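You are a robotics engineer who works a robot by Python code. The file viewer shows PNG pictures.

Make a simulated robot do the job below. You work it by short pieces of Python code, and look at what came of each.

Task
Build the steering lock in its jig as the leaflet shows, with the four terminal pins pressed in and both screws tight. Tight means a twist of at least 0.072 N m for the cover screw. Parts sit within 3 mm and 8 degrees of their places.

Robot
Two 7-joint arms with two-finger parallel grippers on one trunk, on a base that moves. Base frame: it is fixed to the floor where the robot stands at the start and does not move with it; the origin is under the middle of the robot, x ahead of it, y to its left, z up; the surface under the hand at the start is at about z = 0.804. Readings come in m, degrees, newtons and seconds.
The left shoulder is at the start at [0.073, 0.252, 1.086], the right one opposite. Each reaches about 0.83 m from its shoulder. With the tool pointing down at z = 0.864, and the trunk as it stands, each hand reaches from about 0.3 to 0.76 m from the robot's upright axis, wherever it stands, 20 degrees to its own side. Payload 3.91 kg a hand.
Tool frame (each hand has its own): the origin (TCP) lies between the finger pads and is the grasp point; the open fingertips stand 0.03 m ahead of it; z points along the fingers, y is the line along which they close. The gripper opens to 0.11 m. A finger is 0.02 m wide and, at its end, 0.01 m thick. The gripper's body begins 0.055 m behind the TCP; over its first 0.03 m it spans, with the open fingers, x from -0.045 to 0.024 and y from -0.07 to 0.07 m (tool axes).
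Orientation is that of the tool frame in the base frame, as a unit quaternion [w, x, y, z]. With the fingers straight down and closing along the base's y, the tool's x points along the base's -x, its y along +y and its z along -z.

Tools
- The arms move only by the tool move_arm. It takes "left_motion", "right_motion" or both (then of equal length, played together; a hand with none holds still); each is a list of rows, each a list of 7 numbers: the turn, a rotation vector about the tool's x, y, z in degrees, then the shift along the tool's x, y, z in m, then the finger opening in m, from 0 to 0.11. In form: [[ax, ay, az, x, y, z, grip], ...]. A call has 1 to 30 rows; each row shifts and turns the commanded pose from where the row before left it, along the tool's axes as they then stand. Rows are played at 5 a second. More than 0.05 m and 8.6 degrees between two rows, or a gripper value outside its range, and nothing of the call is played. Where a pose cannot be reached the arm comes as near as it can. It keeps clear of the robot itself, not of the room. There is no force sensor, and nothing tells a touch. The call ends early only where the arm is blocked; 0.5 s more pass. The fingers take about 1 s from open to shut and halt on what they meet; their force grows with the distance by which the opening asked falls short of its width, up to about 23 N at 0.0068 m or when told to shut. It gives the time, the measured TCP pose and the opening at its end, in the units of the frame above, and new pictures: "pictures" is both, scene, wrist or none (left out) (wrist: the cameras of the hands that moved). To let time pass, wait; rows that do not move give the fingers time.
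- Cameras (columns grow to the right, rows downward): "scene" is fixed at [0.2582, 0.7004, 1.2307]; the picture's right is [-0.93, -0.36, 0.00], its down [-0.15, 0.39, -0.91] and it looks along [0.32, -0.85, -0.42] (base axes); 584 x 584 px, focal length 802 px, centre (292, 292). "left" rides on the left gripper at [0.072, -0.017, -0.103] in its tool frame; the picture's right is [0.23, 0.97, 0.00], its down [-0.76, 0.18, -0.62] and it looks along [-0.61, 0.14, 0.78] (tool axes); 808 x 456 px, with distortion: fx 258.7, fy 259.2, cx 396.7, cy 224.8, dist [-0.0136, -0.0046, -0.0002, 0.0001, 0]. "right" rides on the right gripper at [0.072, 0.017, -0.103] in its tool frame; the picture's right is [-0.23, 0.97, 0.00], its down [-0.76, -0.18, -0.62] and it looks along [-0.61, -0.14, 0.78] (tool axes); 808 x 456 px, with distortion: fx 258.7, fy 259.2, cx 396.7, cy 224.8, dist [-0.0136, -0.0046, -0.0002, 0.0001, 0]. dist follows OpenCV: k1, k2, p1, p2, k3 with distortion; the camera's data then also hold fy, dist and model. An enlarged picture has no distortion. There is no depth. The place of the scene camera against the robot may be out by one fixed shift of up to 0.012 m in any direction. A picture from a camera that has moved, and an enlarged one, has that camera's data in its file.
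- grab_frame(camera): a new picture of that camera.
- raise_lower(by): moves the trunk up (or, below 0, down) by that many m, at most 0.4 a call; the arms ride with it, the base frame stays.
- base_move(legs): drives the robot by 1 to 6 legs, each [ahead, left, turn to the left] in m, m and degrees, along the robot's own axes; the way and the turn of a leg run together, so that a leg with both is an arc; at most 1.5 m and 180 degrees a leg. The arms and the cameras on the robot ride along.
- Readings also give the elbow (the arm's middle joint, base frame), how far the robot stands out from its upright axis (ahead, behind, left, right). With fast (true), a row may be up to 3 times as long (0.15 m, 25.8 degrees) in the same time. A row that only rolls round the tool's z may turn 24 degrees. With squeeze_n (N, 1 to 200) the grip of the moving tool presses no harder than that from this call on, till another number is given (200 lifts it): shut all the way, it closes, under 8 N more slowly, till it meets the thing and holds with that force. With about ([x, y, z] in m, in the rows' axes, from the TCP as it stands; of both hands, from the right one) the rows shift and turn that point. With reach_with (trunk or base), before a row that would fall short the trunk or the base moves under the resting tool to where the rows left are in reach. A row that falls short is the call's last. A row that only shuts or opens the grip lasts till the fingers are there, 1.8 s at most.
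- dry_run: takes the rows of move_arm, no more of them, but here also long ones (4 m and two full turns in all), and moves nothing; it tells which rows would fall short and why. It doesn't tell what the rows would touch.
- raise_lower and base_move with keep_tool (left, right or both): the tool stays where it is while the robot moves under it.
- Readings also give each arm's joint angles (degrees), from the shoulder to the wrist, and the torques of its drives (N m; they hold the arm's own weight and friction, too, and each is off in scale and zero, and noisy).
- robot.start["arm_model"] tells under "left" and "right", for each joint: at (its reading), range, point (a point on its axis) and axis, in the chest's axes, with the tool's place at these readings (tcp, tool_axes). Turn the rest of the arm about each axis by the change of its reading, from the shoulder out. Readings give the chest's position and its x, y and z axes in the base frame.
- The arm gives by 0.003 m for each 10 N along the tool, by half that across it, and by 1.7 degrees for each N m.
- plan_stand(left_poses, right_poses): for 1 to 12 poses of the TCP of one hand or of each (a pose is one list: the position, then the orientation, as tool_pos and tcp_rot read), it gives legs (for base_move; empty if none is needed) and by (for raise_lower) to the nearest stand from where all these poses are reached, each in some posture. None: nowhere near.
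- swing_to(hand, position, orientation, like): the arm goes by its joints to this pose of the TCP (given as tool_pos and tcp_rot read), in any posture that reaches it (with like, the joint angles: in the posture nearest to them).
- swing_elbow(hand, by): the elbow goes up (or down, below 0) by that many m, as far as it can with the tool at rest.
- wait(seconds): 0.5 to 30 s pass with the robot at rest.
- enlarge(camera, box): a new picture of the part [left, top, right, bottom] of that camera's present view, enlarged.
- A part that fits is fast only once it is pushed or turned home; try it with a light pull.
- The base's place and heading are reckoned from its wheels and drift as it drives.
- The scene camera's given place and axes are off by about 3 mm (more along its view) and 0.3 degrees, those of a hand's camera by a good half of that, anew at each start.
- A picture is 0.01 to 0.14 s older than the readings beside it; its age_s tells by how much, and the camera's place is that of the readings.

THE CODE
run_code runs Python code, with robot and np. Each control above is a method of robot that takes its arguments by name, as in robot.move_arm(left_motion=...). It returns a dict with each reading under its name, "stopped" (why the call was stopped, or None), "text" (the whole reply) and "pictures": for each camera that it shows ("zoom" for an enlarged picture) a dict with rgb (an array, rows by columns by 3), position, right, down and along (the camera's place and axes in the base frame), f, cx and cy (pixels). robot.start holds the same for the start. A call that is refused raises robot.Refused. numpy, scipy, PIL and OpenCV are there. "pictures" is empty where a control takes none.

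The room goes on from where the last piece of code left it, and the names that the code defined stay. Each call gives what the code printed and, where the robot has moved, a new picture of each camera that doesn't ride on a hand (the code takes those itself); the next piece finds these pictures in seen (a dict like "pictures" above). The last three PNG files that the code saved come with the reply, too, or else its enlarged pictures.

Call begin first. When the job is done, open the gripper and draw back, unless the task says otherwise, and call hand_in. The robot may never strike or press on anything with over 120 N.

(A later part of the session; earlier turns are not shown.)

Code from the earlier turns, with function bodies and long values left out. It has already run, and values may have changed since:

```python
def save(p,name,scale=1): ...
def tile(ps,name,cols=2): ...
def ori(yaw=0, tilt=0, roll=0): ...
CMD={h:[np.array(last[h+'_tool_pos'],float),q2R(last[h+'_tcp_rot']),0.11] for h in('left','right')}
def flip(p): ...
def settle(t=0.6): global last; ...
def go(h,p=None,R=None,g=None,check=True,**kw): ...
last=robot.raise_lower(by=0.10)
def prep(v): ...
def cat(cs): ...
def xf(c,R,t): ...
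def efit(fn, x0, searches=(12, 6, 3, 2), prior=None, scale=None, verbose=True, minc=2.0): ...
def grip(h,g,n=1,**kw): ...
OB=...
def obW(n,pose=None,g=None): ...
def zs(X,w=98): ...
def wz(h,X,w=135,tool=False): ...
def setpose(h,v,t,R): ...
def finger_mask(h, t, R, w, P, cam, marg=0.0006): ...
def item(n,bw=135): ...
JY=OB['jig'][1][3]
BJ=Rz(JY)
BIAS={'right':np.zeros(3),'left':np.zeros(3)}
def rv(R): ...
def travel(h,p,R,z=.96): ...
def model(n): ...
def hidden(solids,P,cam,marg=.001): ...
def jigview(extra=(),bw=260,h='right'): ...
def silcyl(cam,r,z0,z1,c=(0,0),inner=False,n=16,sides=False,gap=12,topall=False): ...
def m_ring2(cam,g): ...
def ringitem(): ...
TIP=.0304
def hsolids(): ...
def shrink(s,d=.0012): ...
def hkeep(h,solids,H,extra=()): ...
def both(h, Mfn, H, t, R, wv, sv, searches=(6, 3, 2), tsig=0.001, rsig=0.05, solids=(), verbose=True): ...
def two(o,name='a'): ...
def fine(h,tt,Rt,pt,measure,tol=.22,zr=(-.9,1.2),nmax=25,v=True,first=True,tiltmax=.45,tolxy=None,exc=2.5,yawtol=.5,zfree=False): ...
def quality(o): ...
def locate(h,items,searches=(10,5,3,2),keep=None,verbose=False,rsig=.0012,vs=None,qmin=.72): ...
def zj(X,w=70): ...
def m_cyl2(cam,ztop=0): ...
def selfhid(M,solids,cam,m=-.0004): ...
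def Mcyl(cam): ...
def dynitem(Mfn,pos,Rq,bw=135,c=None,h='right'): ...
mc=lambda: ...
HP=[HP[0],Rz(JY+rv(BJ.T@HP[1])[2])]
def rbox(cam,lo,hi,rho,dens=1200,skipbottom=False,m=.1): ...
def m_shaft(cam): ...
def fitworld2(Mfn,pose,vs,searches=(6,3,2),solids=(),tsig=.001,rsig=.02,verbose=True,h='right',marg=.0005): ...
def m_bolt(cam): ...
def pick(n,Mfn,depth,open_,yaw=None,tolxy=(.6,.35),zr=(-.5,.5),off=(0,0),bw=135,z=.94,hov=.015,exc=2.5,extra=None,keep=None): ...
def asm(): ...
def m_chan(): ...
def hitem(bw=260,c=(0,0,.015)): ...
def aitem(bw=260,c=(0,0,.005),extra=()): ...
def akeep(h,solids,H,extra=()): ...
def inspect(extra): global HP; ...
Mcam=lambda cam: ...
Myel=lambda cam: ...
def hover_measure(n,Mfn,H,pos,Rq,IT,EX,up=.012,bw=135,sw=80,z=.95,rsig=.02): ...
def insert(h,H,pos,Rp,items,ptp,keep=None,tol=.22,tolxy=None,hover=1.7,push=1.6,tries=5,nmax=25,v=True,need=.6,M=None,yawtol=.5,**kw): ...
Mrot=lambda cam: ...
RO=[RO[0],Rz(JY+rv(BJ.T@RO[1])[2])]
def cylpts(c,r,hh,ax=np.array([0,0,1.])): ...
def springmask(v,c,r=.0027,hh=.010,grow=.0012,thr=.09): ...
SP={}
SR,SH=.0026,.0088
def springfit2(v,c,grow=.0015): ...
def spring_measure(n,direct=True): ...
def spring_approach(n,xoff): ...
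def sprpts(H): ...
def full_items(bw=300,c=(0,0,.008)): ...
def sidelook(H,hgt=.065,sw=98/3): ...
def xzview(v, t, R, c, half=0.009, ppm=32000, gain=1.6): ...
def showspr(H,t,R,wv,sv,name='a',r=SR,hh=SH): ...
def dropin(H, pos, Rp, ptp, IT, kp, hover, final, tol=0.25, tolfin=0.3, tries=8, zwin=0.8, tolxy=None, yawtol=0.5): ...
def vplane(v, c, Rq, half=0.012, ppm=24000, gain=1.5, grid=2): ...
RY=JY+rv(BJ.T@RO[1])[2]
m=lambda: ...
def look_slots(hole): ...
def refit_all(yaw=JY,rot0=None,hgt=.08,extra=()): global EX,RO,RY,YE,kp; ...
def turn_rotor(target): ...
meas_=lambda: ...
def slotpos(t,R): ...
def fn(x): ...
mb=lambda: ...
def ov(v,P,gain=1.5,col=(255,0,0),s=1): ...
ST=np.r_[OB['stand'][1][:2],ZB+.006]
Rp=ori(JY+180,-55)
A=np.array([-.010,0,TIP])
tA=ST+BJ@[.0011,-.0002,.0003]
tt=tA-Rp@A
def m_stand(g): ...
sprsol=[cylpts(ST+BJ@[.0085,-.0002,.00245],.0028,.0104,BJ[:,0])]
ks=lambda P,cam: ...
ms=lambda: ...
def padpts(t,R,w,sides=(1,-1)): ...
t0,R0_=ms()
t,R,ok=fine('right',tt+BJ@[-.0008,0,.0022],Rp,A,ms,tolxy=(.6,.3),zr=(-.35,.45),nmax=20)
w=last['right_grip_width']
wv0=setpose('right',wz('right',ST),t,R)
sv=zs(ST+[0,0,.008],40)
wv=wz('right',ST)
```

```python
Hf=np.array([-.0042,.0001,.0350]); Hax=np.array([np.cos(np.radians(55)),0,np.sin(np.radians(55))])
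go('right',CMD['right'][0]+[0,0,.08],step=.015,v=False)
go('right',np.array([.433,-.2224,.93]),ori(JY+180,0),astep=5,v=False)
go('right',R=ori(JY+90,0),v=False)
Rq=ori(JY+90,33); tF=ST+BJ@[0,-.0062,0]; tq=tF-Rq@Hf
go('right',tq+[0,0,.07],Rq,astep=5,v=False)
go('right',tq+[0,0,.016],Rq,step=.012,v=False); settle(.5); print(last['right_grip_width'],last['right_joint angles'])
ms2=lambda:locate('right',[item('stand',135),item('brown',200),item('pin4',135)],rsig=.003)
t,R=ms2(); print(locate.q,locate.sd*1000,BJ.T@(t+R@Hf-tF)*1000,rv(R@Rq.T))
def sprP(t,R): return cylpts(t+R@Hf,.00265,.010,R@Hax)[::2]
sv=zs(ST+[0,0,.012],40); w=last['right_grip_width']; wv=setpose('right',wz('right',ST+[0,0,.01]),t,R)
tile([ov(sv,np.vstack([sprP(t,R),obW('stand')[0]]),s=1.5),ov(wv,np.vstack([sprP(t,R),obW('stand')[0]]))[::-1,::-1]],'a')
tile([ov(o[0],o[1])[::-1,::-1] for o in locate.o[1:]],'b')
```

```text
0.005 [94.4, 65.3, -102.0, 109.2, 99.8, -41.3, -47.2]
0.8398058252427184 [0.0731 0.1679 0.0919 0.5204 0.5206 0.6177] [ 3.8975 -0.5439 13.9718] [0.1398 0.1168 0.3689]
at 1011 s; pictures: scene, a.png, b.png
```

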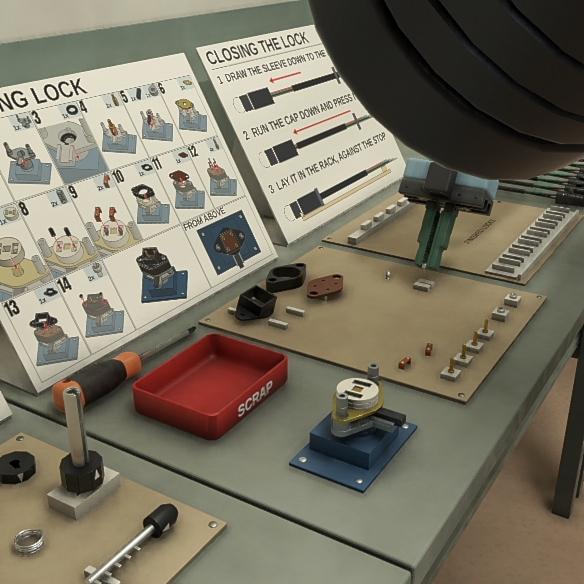

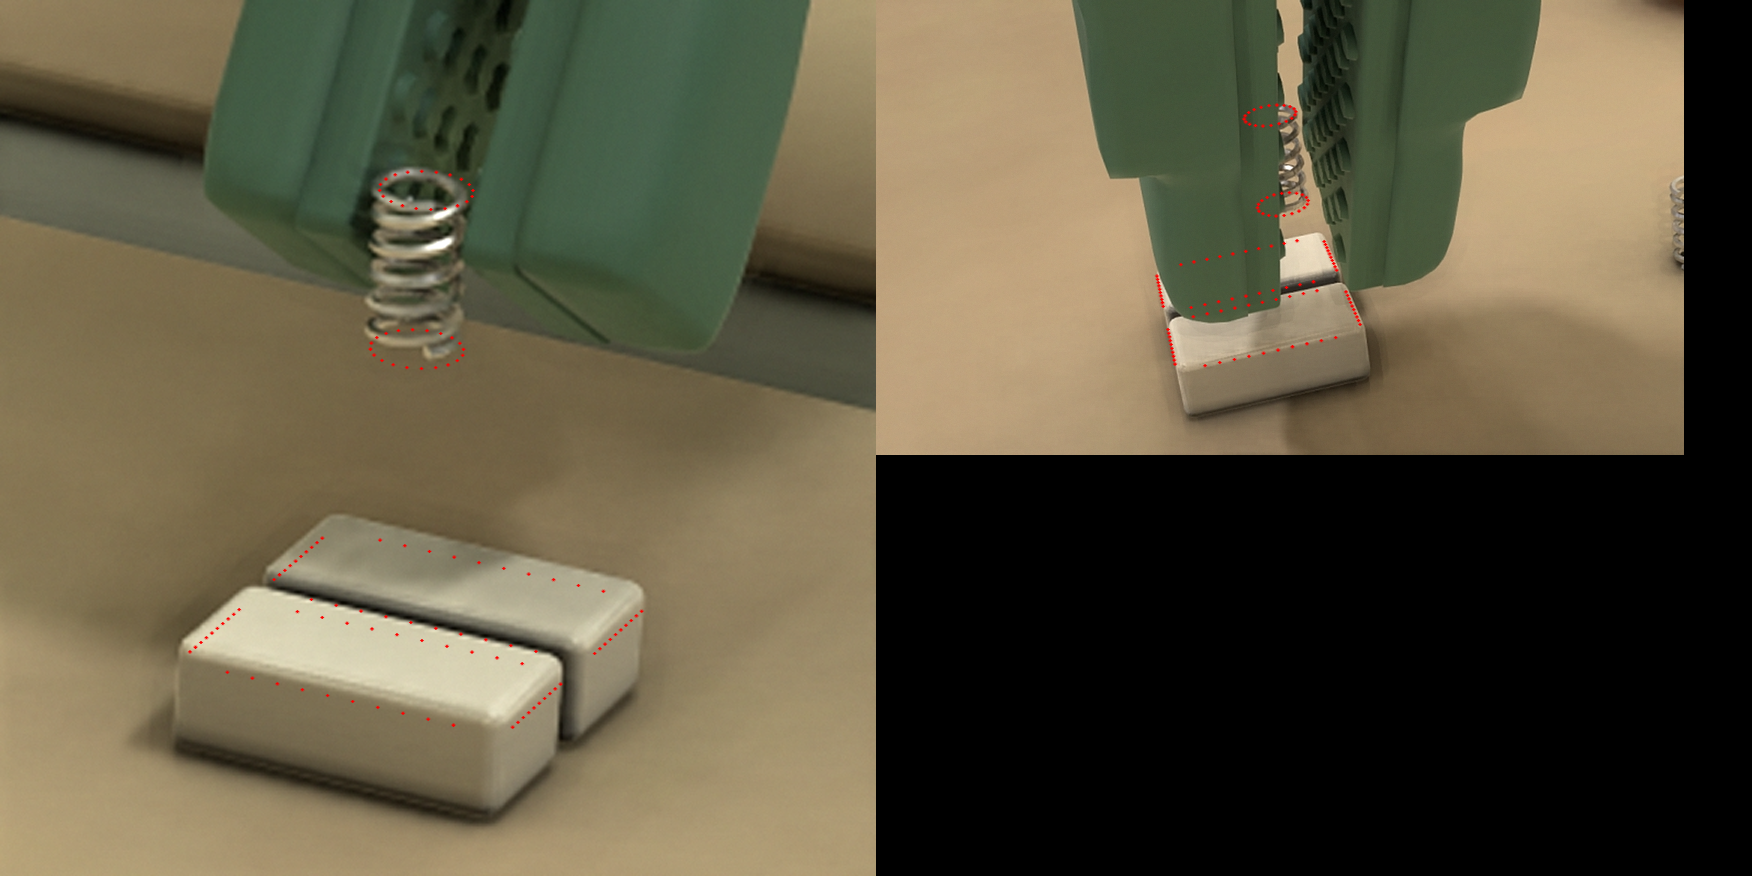

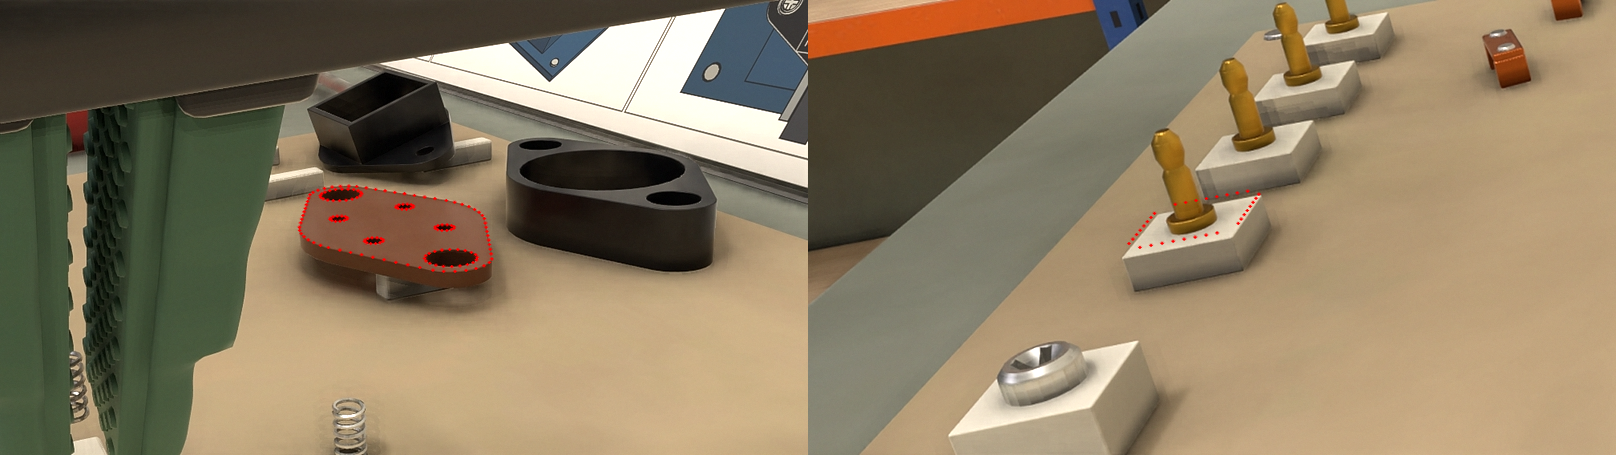

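```python
ms3=lambda:locate('right',[item('brown',200),item('pin4',135)],rsig=.003)
t,R=ms3(); print(locate.q,locate.sd*1000,rv(R@Rq.T))
wv=setpose('right',wz('right',ST+[0,0,.01]),t,R); w=last['right_grip_width']
def standsil(c,cam,rho=.0008):
    cs=[]
    for s in(1,-1):
        lo=np.array([-.010,.001 if s>0 else -.011,-.007]); hi=np.array([.010,.011 if s>0 else -.001,0])
        cs+=rbox(BJ.T@(cam-c),lo,hi,rho,dens=8,skipbottom=True)
    return xf(cat(cs),BJ,c)
c0=ST+[0,0,.001]
Pw,Tw=standsil(c0,wv['position']); kw_=~finger_mask('right',t,R,w,Pw,wv['position'],.0012)
prep(sv)
def fn(x):
    Pw,Tw=standsil(c0+x,wv['position']); Ps,Ts=standsil(c0+x,sv['position'])
    return [(wv,Pw[kw_],Tw[kw_]),(sv,Ps,Ts)]
x=efit(fn,np.zeros(3),(10,6,3,2),scale=.001); print(c0+x,efit.sd*1000)
o=fn(x); tile([ov(sv,np.vstack([sprP(t,R),o[1][1]]),s=1.5),ov(wv,np.vstack([sprP(t,R),o[0][1]]))[::-1,::-1]],'a')
```

```text
0.9402173913043478 [0.0485 0.0371 0.0114 0.5643 0.3044 0.9235] [0.1379 0.3605 0.1127]
fit n 71 med 0.25 inl 0.73
[ 0.4331 -0.2215  0.8117] [0.0103 0.0366 0.0162]
at 1011 s; pictures: a.png
```

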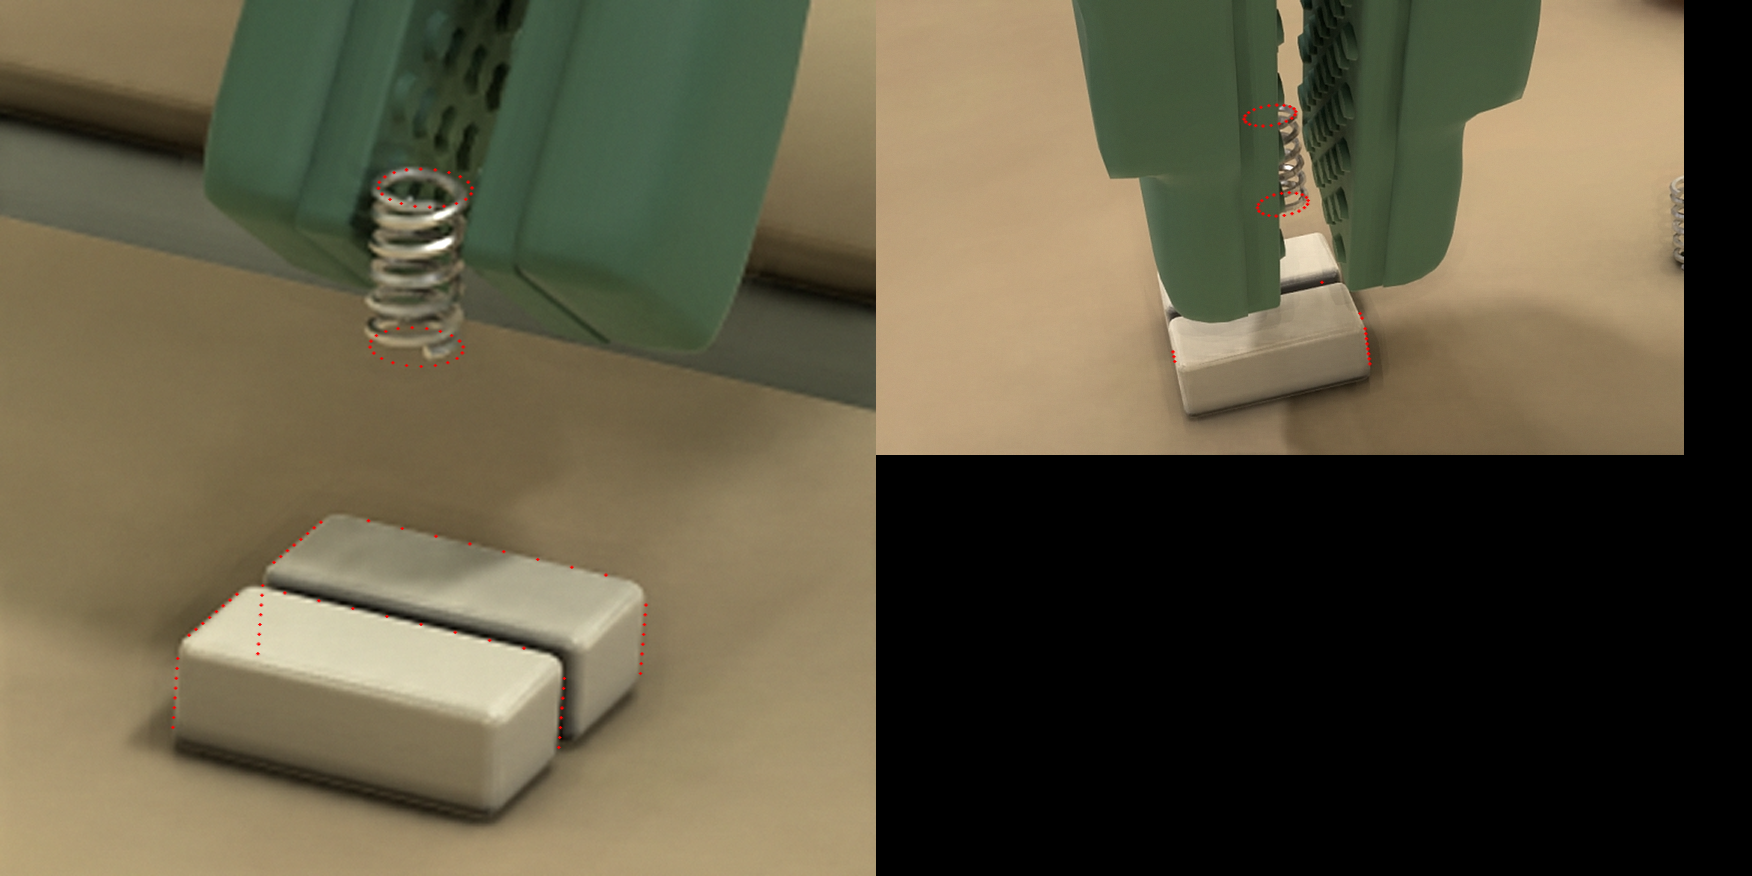

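```python
ST=np.array([.4331,-.2219,.8115]); OB['stand'][1][:3]=ST-[0,0,.0003]
tF=ST+BJ@[0,-.006,0]; tq=tF-Rq@Hf; BIAS['right']=t-CMD['right'][0]
t,R,ok=fine('right',tq+[0,0,.004],Rq,Hf,ms3,tol=.7,zr=(-1,1)); print(locate.q,BJ.T@(t+R@Hf-tF)*1000)
t,R,ok=fine('right',tq,Rq,Hf,ms3,tol=1.0,zr=(-.6,.25),nmax=10); print(locate.q,BJ.T@(t+R@Hf-tF)*1000, last['right_grip_width']); print(fine.log.round(2))
sv=zs(ST+[0,0,.006],40); wv=setpose('right',wz('right',ST),t,R)
tile([ov(sv,np.vstack([sprP(t,R),obW('stand')[0]]),s=1.5),ov(wv,np.vstack([sprP(t,R),obW('stand')[0]]))[::-1,::-1]],'a')
```

```text
fine True iters 0 e [-0.09  0.18 -0.73] rot [0.29 0.26 0.1 ]
0.9456521739130435 [-0.1744  0.0984  3.2722]
fine True iters 1 e [-0.15 -0.49 -0.06] rot [0.27 0.25 0.07]
0.9619565217391305 [ 0.1575 -0.4872 -0.0644] 0.005
[[-0.27 -0.48  0.83]
 [-0.15 -0.49 -0.06]]
at 1014 s; pictures: scene, a.png
```

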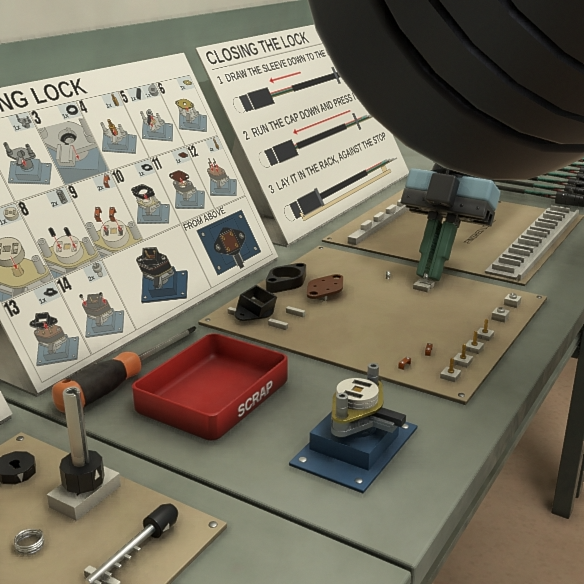

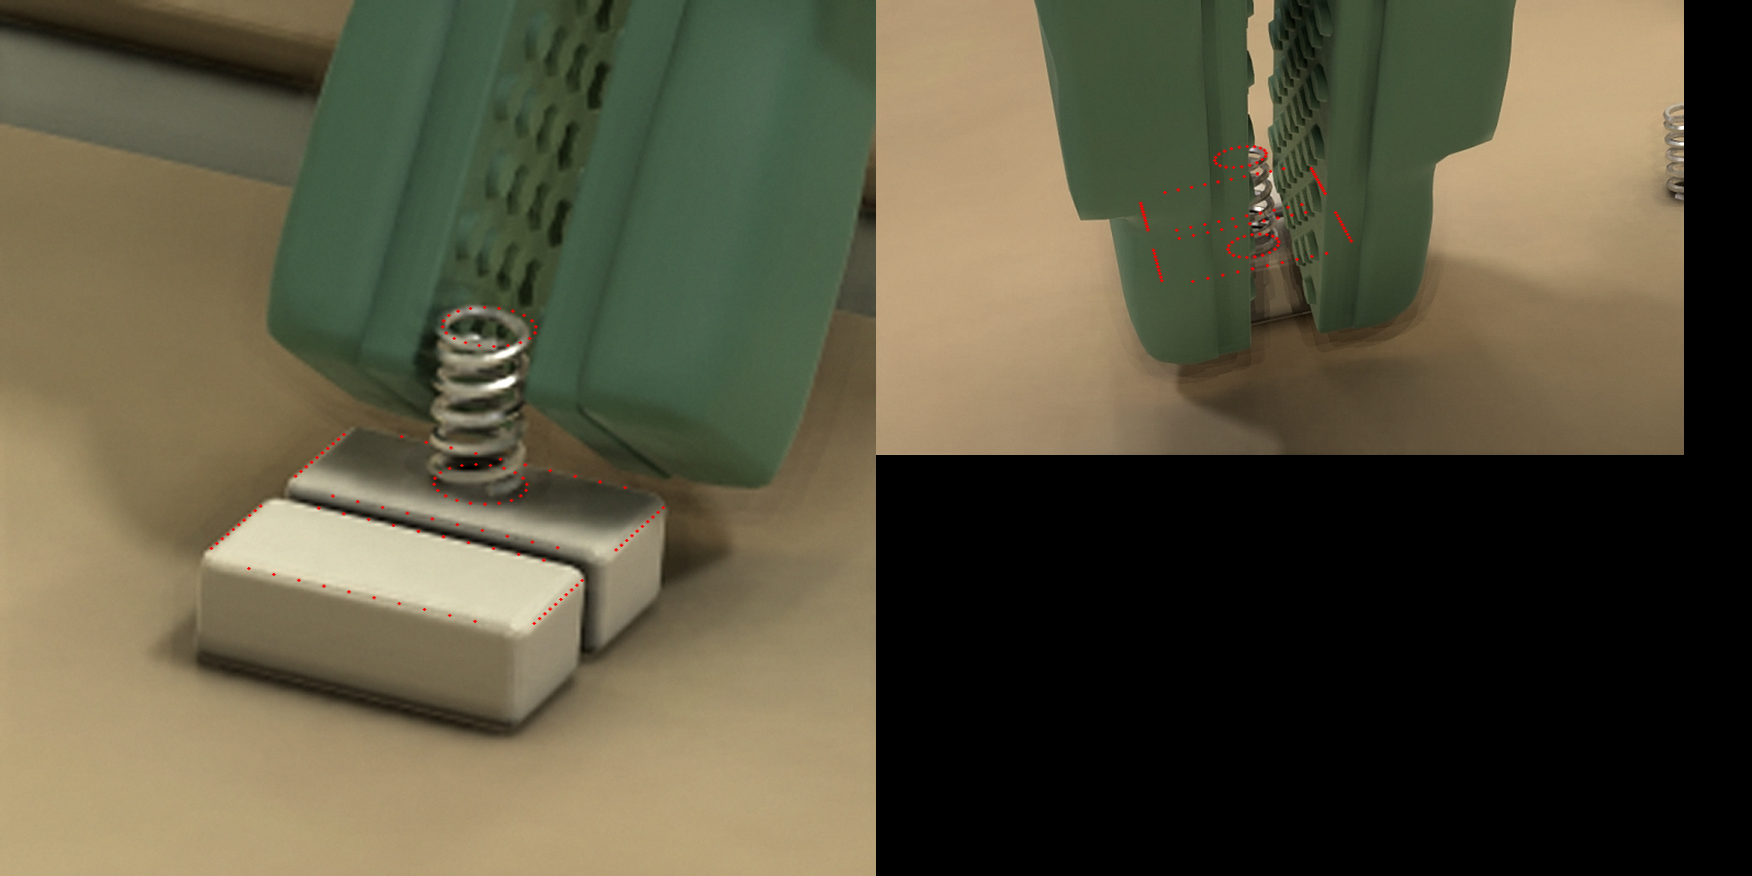

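```python
grip('right',.0082); settle(1.)
sv1=zs(ST+[0,0,.006],40)
grip('right',.016); settle(.5)
sv2=zs(ST+[0,0,.006],40)
tile([sv1,sv2],'a')
```

```text
grip 0.0081
grip 0.0165
at 1017 s; pictures: scene, a.png
```

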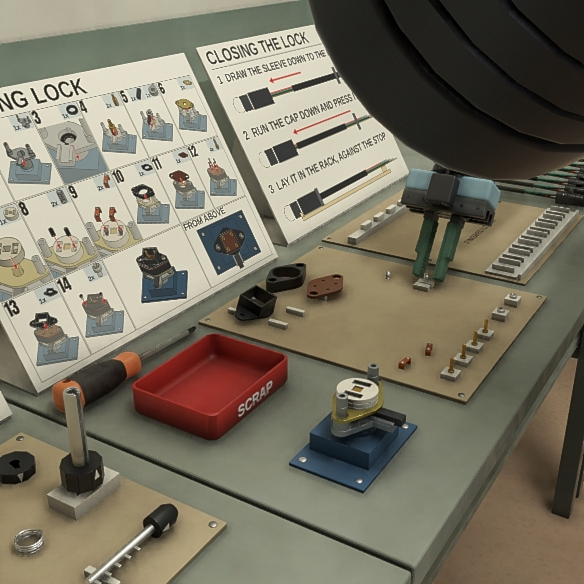

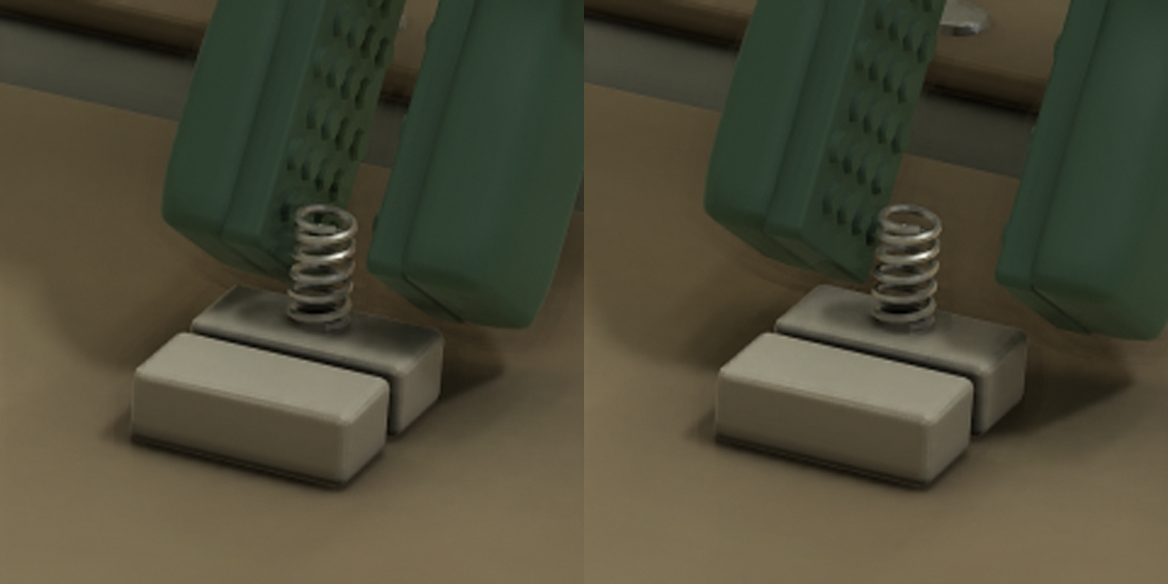

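```python
grip('right',.03,squeeze_n=12)
go('right',CMD['right'][0]+[0,0,.03],step=.008,v=False)
go('right',np.array([.433,-.2224,.93]),ori(JY+90),v=False)
go('right',HP[0]+[0,0,.10],ori(JY+90),v=False); settle(.5); print(last['right_joint angles'])
IT=full_items(300,(0,-.004,.008)); t,R=meas_(); BIAS['right']=t-CMD['right'][0]; print(locate.q,BIAS['right']*1000)
turn_rotor(0)
o=refit_all(rot0=0); print(last['right_joint angles'])
tile([ov(o[0][0],o[0][1])[::-1,::-1],ov(o[1][0],o[1][1])],'a')
```

```text
grip 0.0304
[108.8, -7.7, -98.9, 78.9, 90.1, -81.1, 7.2]
0.9235294117647059 [ 1.7481 -1.7854 -0.2353]
grip 0.0442
fine True iters 1 e [0.48 0.16 0.08] rot [0.21 0.32 0.04]
fine True iters 12 e [-0.05 -0.41 -0.47] rot [0.21 0.3  0.03]
grip 0.0359
0.0359
grip 0.0439
grip 0.0798
fit n 169 med 0.21 inl 0.98
pose rel jig [-0.35  0.4  16.89] rot [ 0.23 -0.09  0.19] sd [0.02 0.02 0.02 0.03 0.04 0.02]
q 0.92 pose rel housing [-0.49  0.02 11.19] rot [-0.04 -0.37 -0.13] sd [0.01 0.02 0.03 0.05 0.08 0.03]
q 0.96 pose rel housing [ 0.61  0.14 21.1 ] rot [ 0.06 -0.14  0.11] sd [0.01 0.01 0.01 0.05 0.05 0.05]
rotor yaw rel jig 0.3002050534514833
[106.3, -8.2, -99.4, 77.5, 87.7, -80.2, 96.9]
at 1053 s; pictures: scene, a.png
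```

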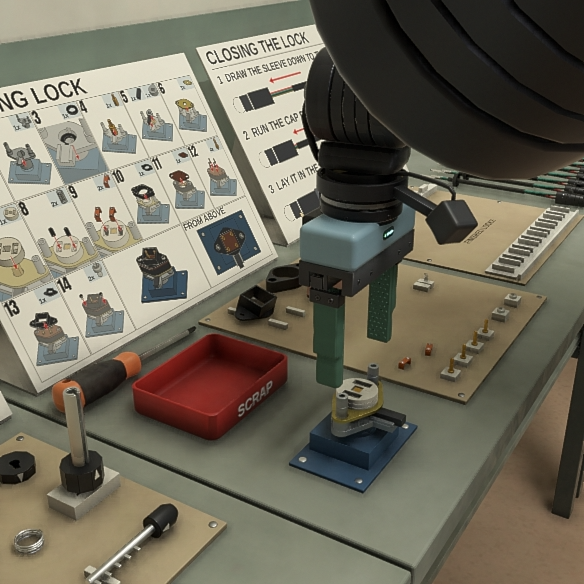

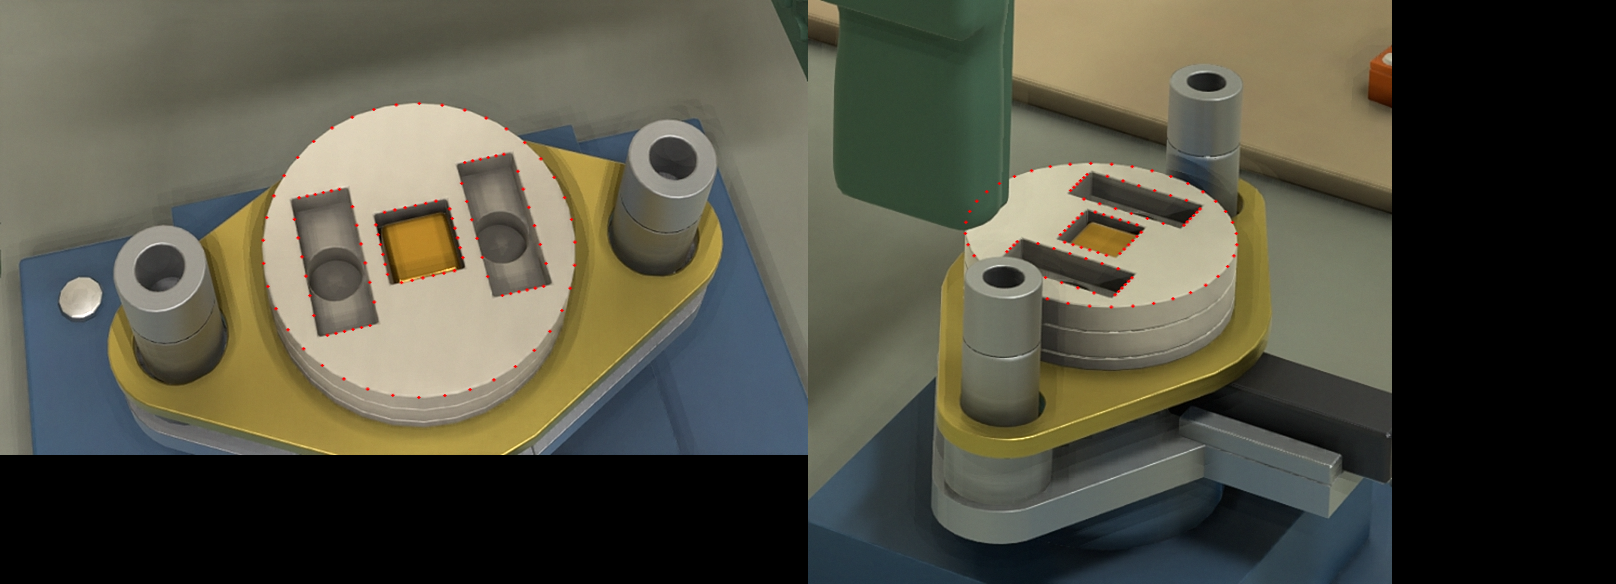

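```python
print(SR,SH)
SP['sp1']=ST+BJ@[.00015,-.0065,.0100]
Rp=ori(JY+90); tt=SP['sp1']+[0,0,TIP-.003]
travel('right',tt+[0,0,.025],Rp,z=.94); grip('right',.03,squeeze_n=12); settle(.5)
sprsol=[cylpts(SP['sp1'],.0029,.010)]
ms=lambda:locate('right',[item('stand',135),item('brown',200)],keep=lambda P,cam:~hidden(sprsol,P,cam,.0004),rsig=.002)
t,R=ms(); BIAS['right']=t-CMD['right'][0]; print(locate.q,locate.sd*1000,(t-tt)*1000)
t,R,ok=fine('right',tt+[0,0,.012],Rp,(0,0,.03),ms,tol=.8,zr=(-2,2))
sv=zs(ST+[0,0,.012],40); w=last['right_grip_width']; wv=setpose('right',wz('right',ST),t,R)
P=np.vstack([padpts(t,R,w),obW('stand')[0],cylpts(SP['sp1'],SR,.010)[::2]])
tile([ov(sv,P,s=1.5),ov(wv,P)[::-1,::-1]],'a')
```

```text
0.0026 0.0088
grip 0.0298
0.9615384615384616 [0.0382 0.0461 0.0832 1.1035 0.8868 0.3616] [ 3.343   3.0727 19.9516]
fine True iters 0 e [0.5  0.17 0.69] rot [ 0.28 -0.32 -0.09]
at 1061 s; pictures: scene, a.png
```

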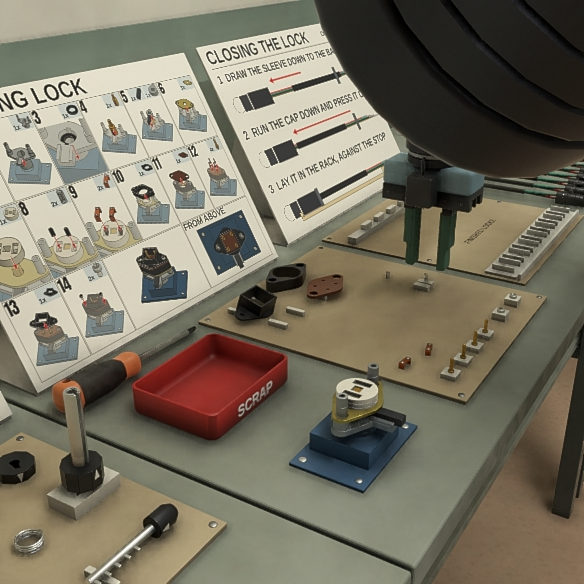

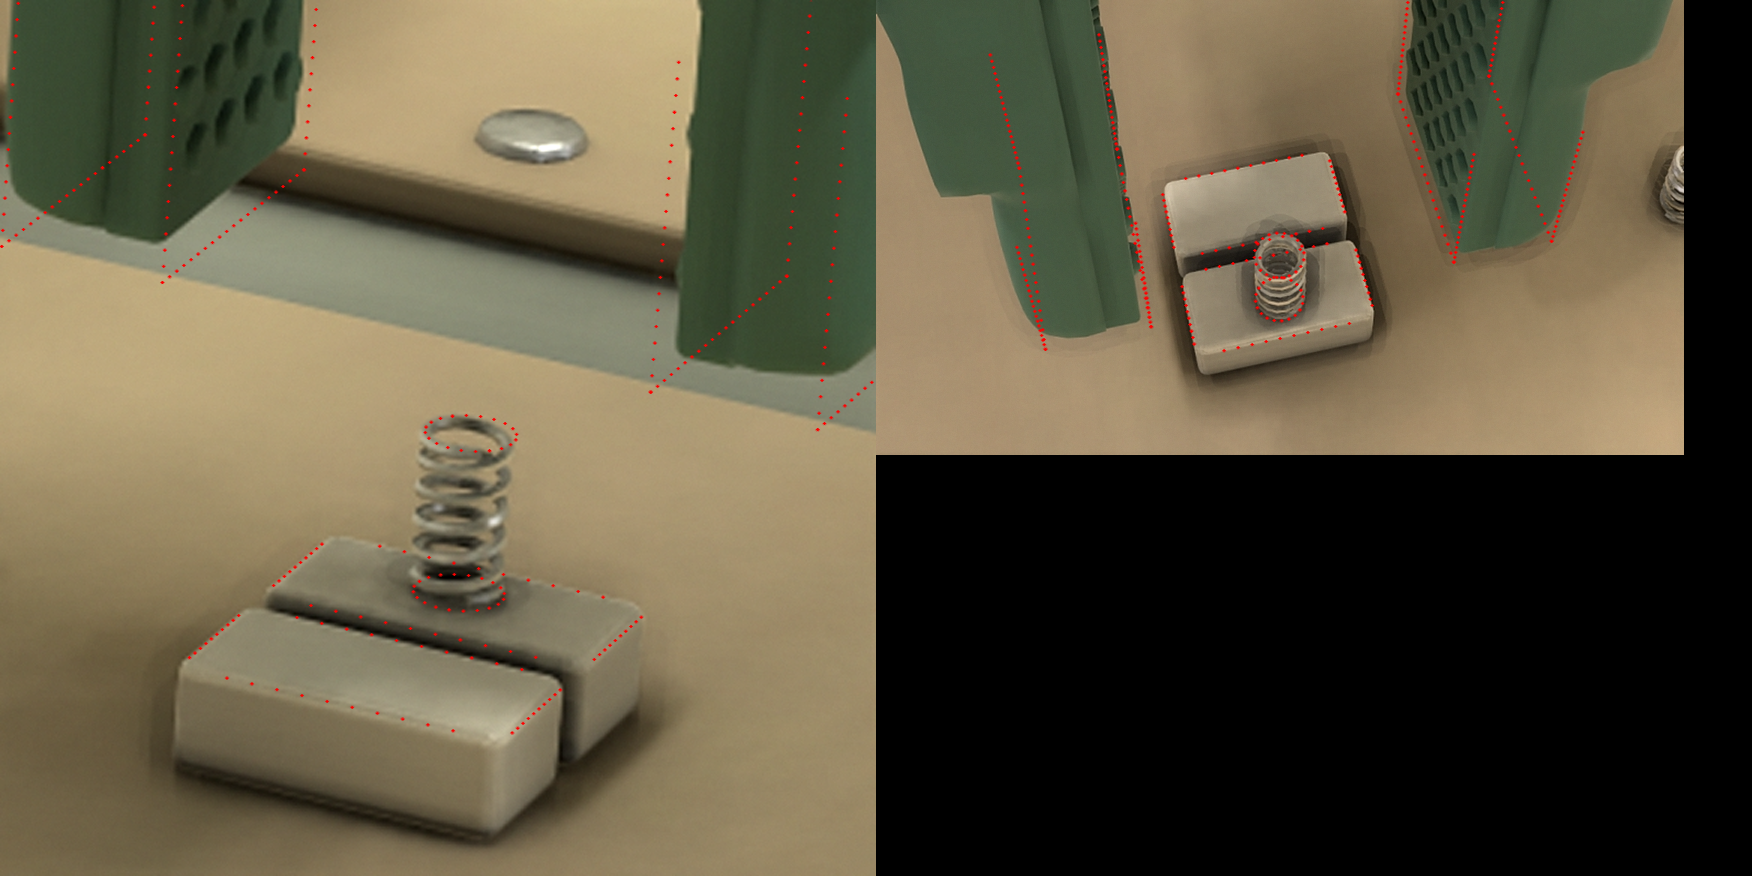

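```python
u_=wv['position']-SP['sp1']; u_/=np.linalg.norm(u_)
def ms4():
    t,R=ms(); return t+.0015*u_,R
BIAS['right']=BIAS['right']+.0015*u_
tt=SP['sp1']+[0,0,TIP-.0031]
t,R,ok=fine('right',tt,Rp,(0,0,.03),ms4,tolxy=(.8,.2),zr=(-.45,.45),nmax=25); print(locate.q); print(fine.log.round(2))
grip('right',.009,squeeze_n=4); settle(1.)
sv=zs(ST+[0,0,.010],40); w=last['right_grip_width']; wv=setpose('right',wz('right',ST),t,R)
P=np.vstack([padpts(t,R,w),obW('stand')[0],cylpts(SP['sp1'],SR,.010)[::2]])
tile([ov(sv,P,s=1.5),ov(wv,P)[::-1,::-1]],'a')
```

```text
fine True iters 3 e [ 0.09  0.47 -0.28] rot [ 0.46 -0.09  0.4 ]
0.8062722601043693
[[ 0.68 -0.08 -0.58]
 [-0.39 -0.77  1.88]
 [-0.93 -0.4  -0.62]
 [ 0.09  0.47 -0.28]]
grip 0.011
at 1069 s; pictures: scene, a.png
```

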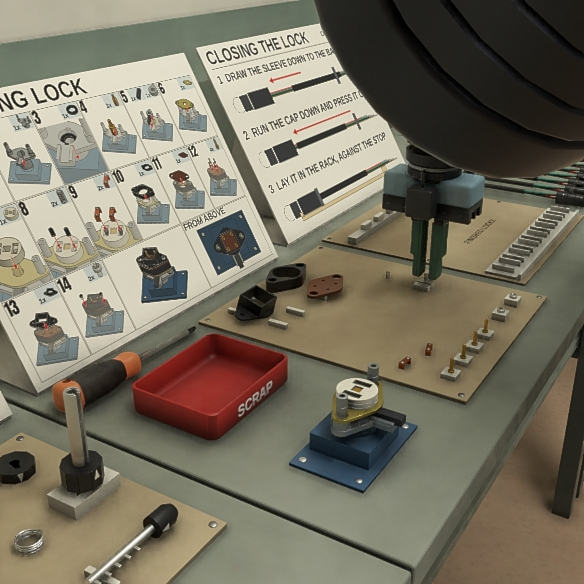

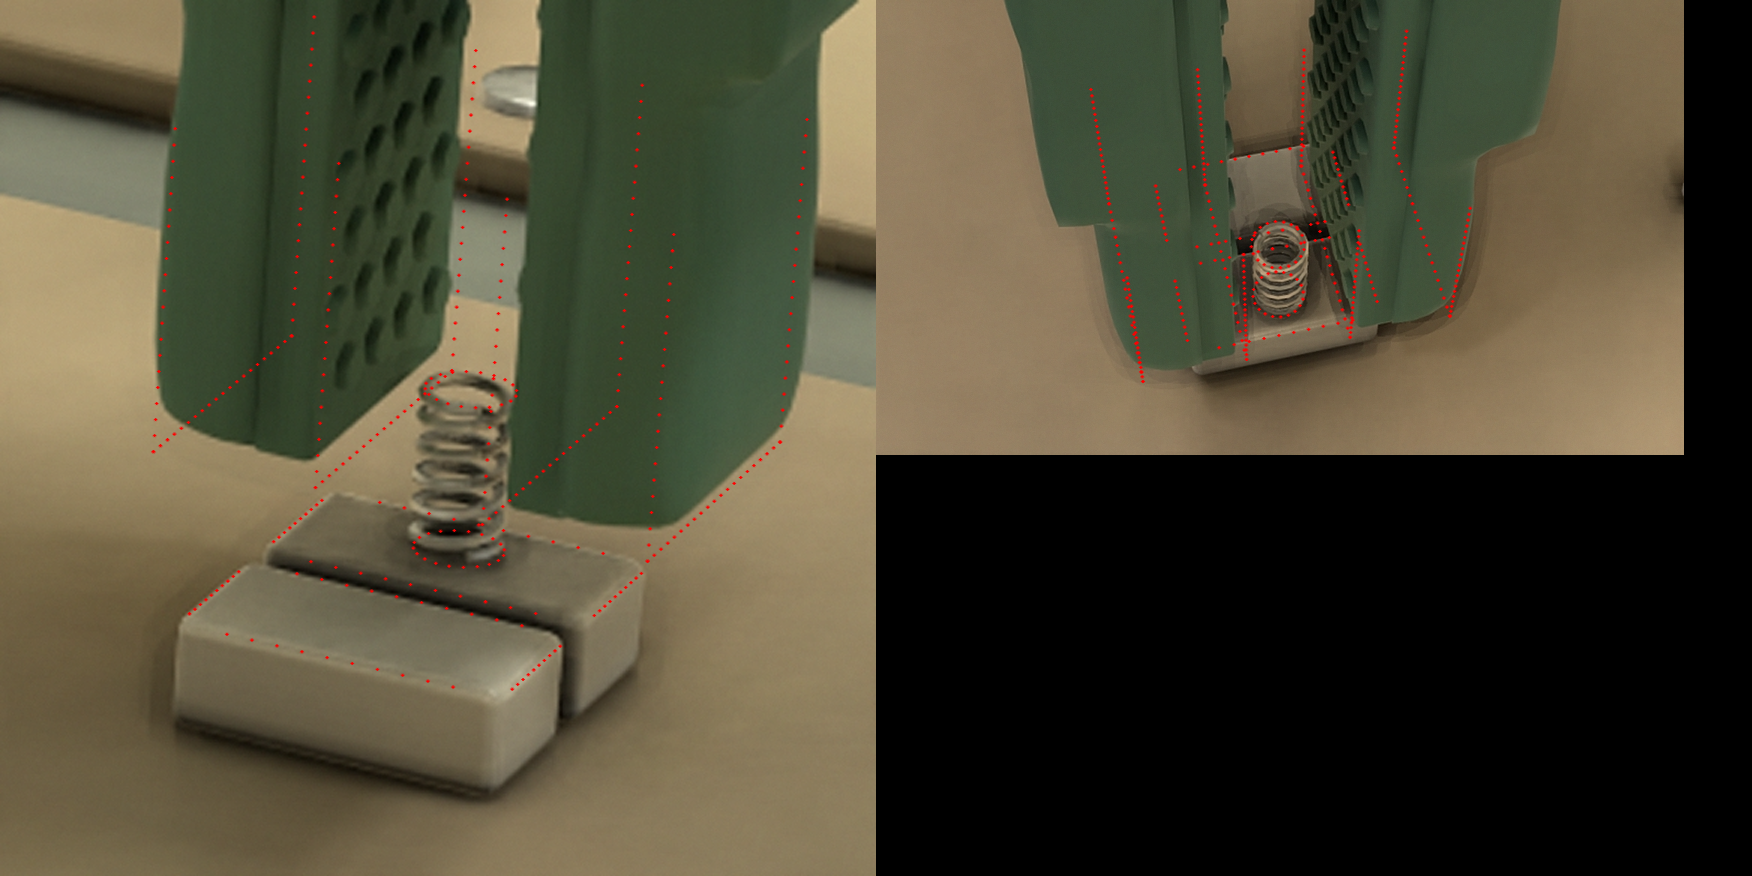

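```python
grip('right',.0037,squeeze_n=4); settle(1.); print(last['right_grip_width'])
H=rel2=[R.T@(SP['sp1']-t),R.T]; print(H[0]*1000)
go('right',CMD['right'][0]+[0,0,.015],step=.004,v=False,check=False); print(last['right_grip_width'])
IT=full_items(300,(0,-.004,.008))
t,R,wv,sv=sidelook(H); print(last['right_grip_width'])
showspr(H,t,R,wv,sv,'a',hh=.010)
save(ov(sv,padpts(t,R,last['right_grip_width']),s=1.5),'b')
```

```text
grip 0.0053
0.0053
[ 0.417  -0.1775 27.0196]
0.0054
  locate q 0.84 n 270 shift [ 0.7  0.  -0.2] sd [0.01 0.03 0.08]
0.0053
at 1077 s; pictures: scene, a.png, b.png
```

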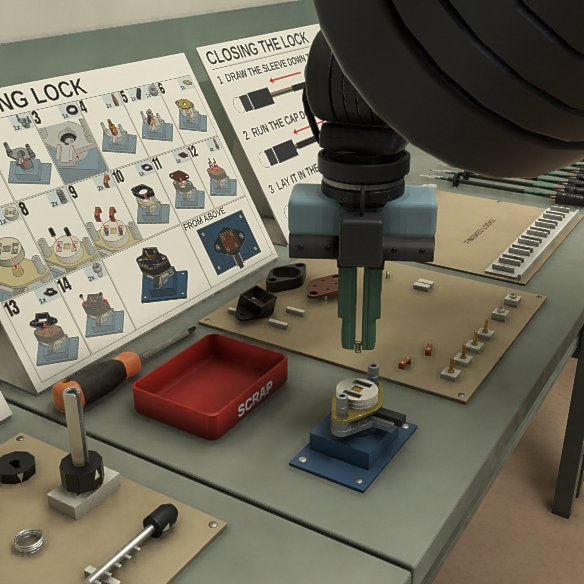

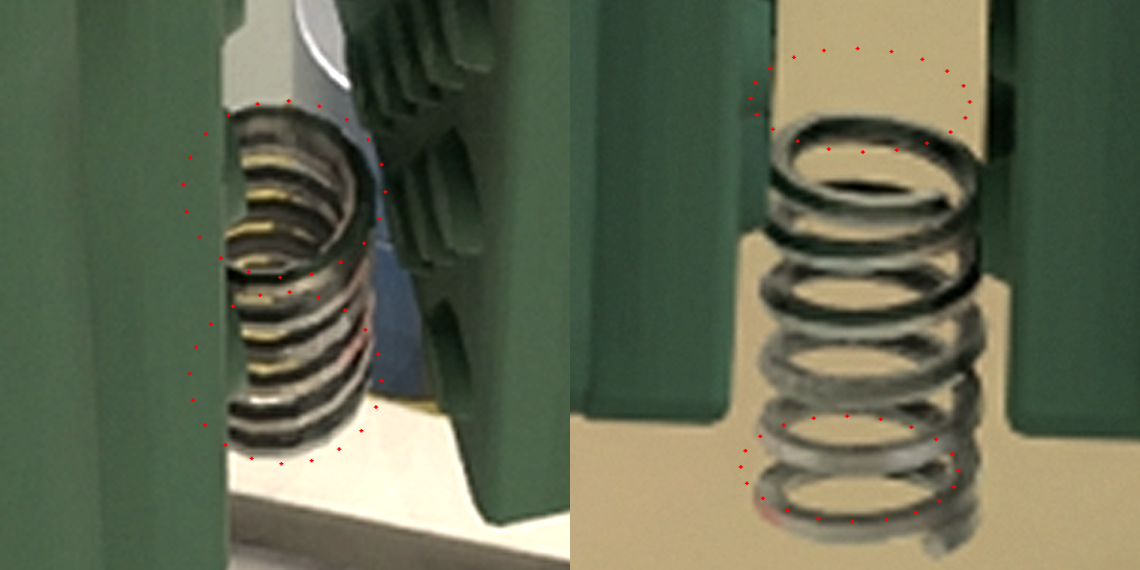

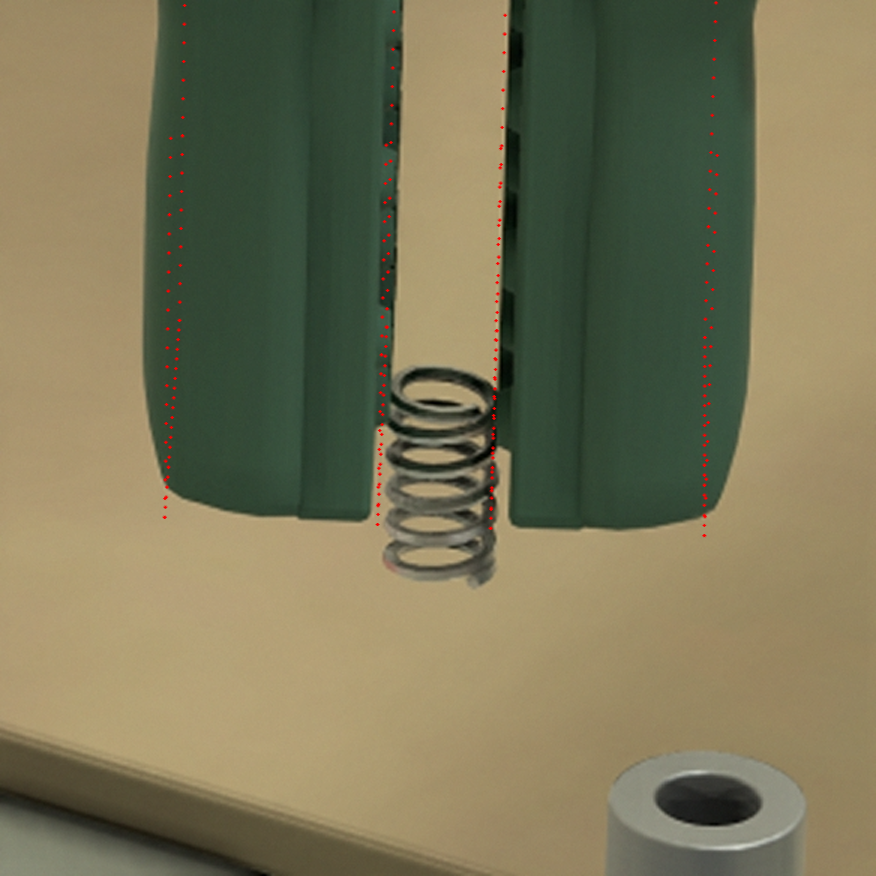

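```python
H=[np.array([-.00025,.00008,.02825]),H[1]]
showspr(H,t,R,wv,sv,'a',hh=.010)
```

```text
at 1077 s; pictures: a.png
```

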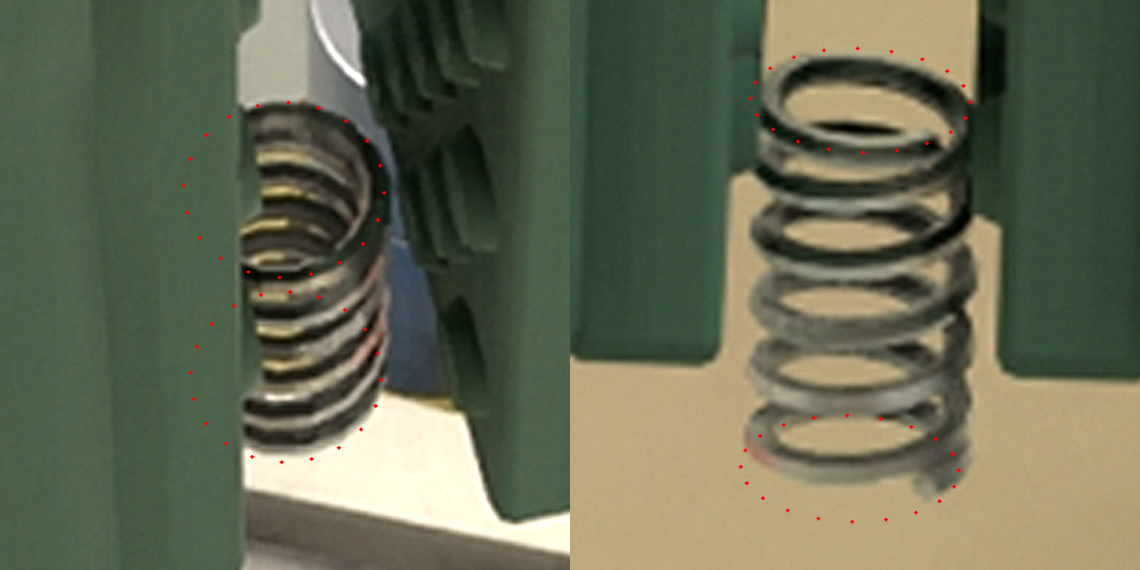

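```python
hole=RO[0]+RO[1]@[0,-.01,0]; ptp=np.array([0,0,-.010])
def spring_hover(H,hole,yaw):
    foot=H[0]+H[1]@ptp; Rt=ori(yaw); tt=hole-Rt@foot
    go('right',tt+[0,0,.014],Rt,step=.012,v=False); settle(.5)
    t,R=meas_(); BIAS['right']=t-CMD['right'][0]
    t,R,ok=fine('right',tt+[0,0,.0018],Rt,foot,meas_,tol=.25,zr=(-1.2,.5),nmax=30)
    print(locate.q,'foot',RO[1].T@(t+R@foot-hole)*1000,last['right_grip_width'])
    return t,R,ok
def sprview(H,t,R,hole,name='a'):
    wv=setpose('right',wz('right',hole+[0,0,.002]),t,R); sv=zj(hole+[0,0,.002],50)
    showspr(H,t,R,wv,sv,name,hh=.010); return wv,sv
t,R,ok=spring_hover(H,hole,RY+90)
wv,sv=sprview(H,t,R,hole)
```

```text
fine True iters 2 e [-0.03 -0.05  0.28] rot [0.25 0.44 0.24]
0.815068493150685 foot [ 0.0065 -0.0611  2.0843] 0.0053
at 1082 s; pictures: scene, a.png
```

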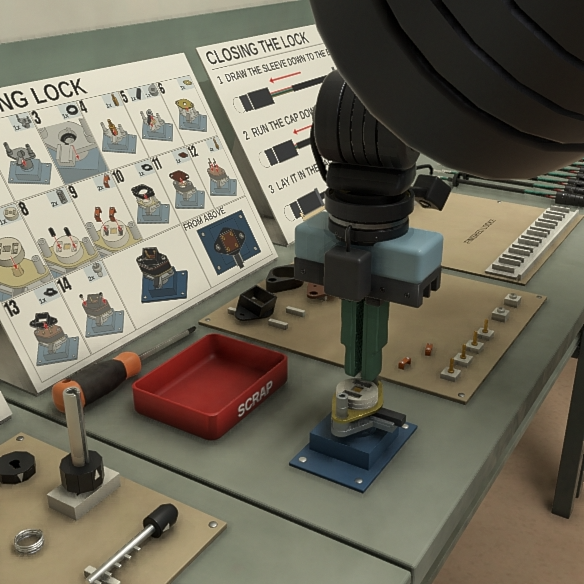

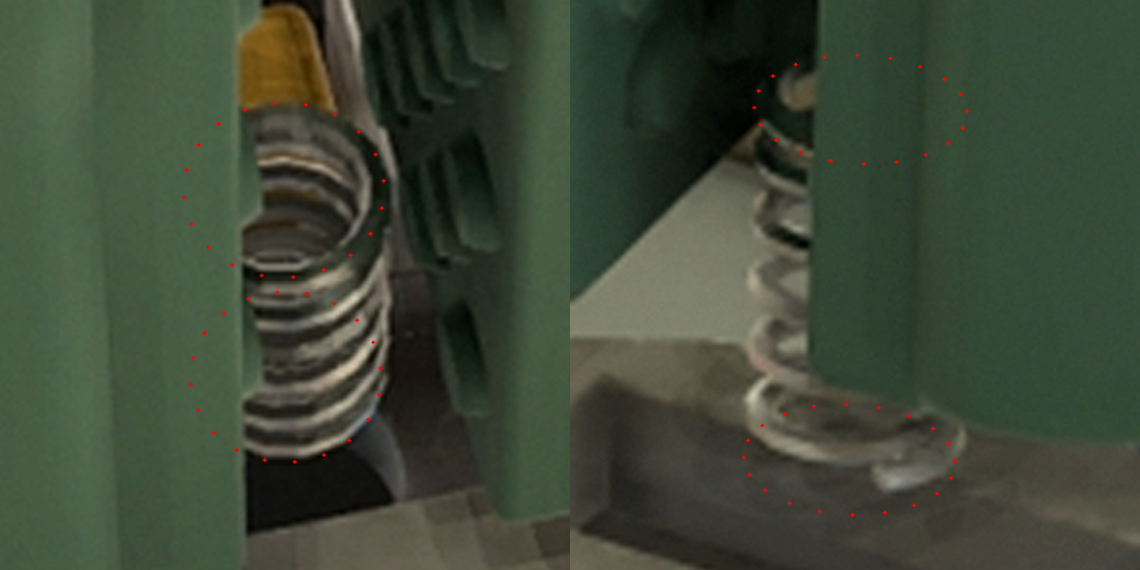

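```python
foot=H[0]+H[1]@ptp
go('right',CMD['right'][0]+[0,0,-.0074],step=.01,v=False,check=False); settle(.5)
t,R=meas_(); print(locate.q,'foot',RO[1].T@(t+R@foot-hole)*1000,last['right_grip_width'])
wv,sv=sprview(H,t,R,hole)
```

```text
0.7931034482758621 foot [-0.404   0.685  -5.2076] 0.0053
at 1083 s; pictures: scene, a.png
```

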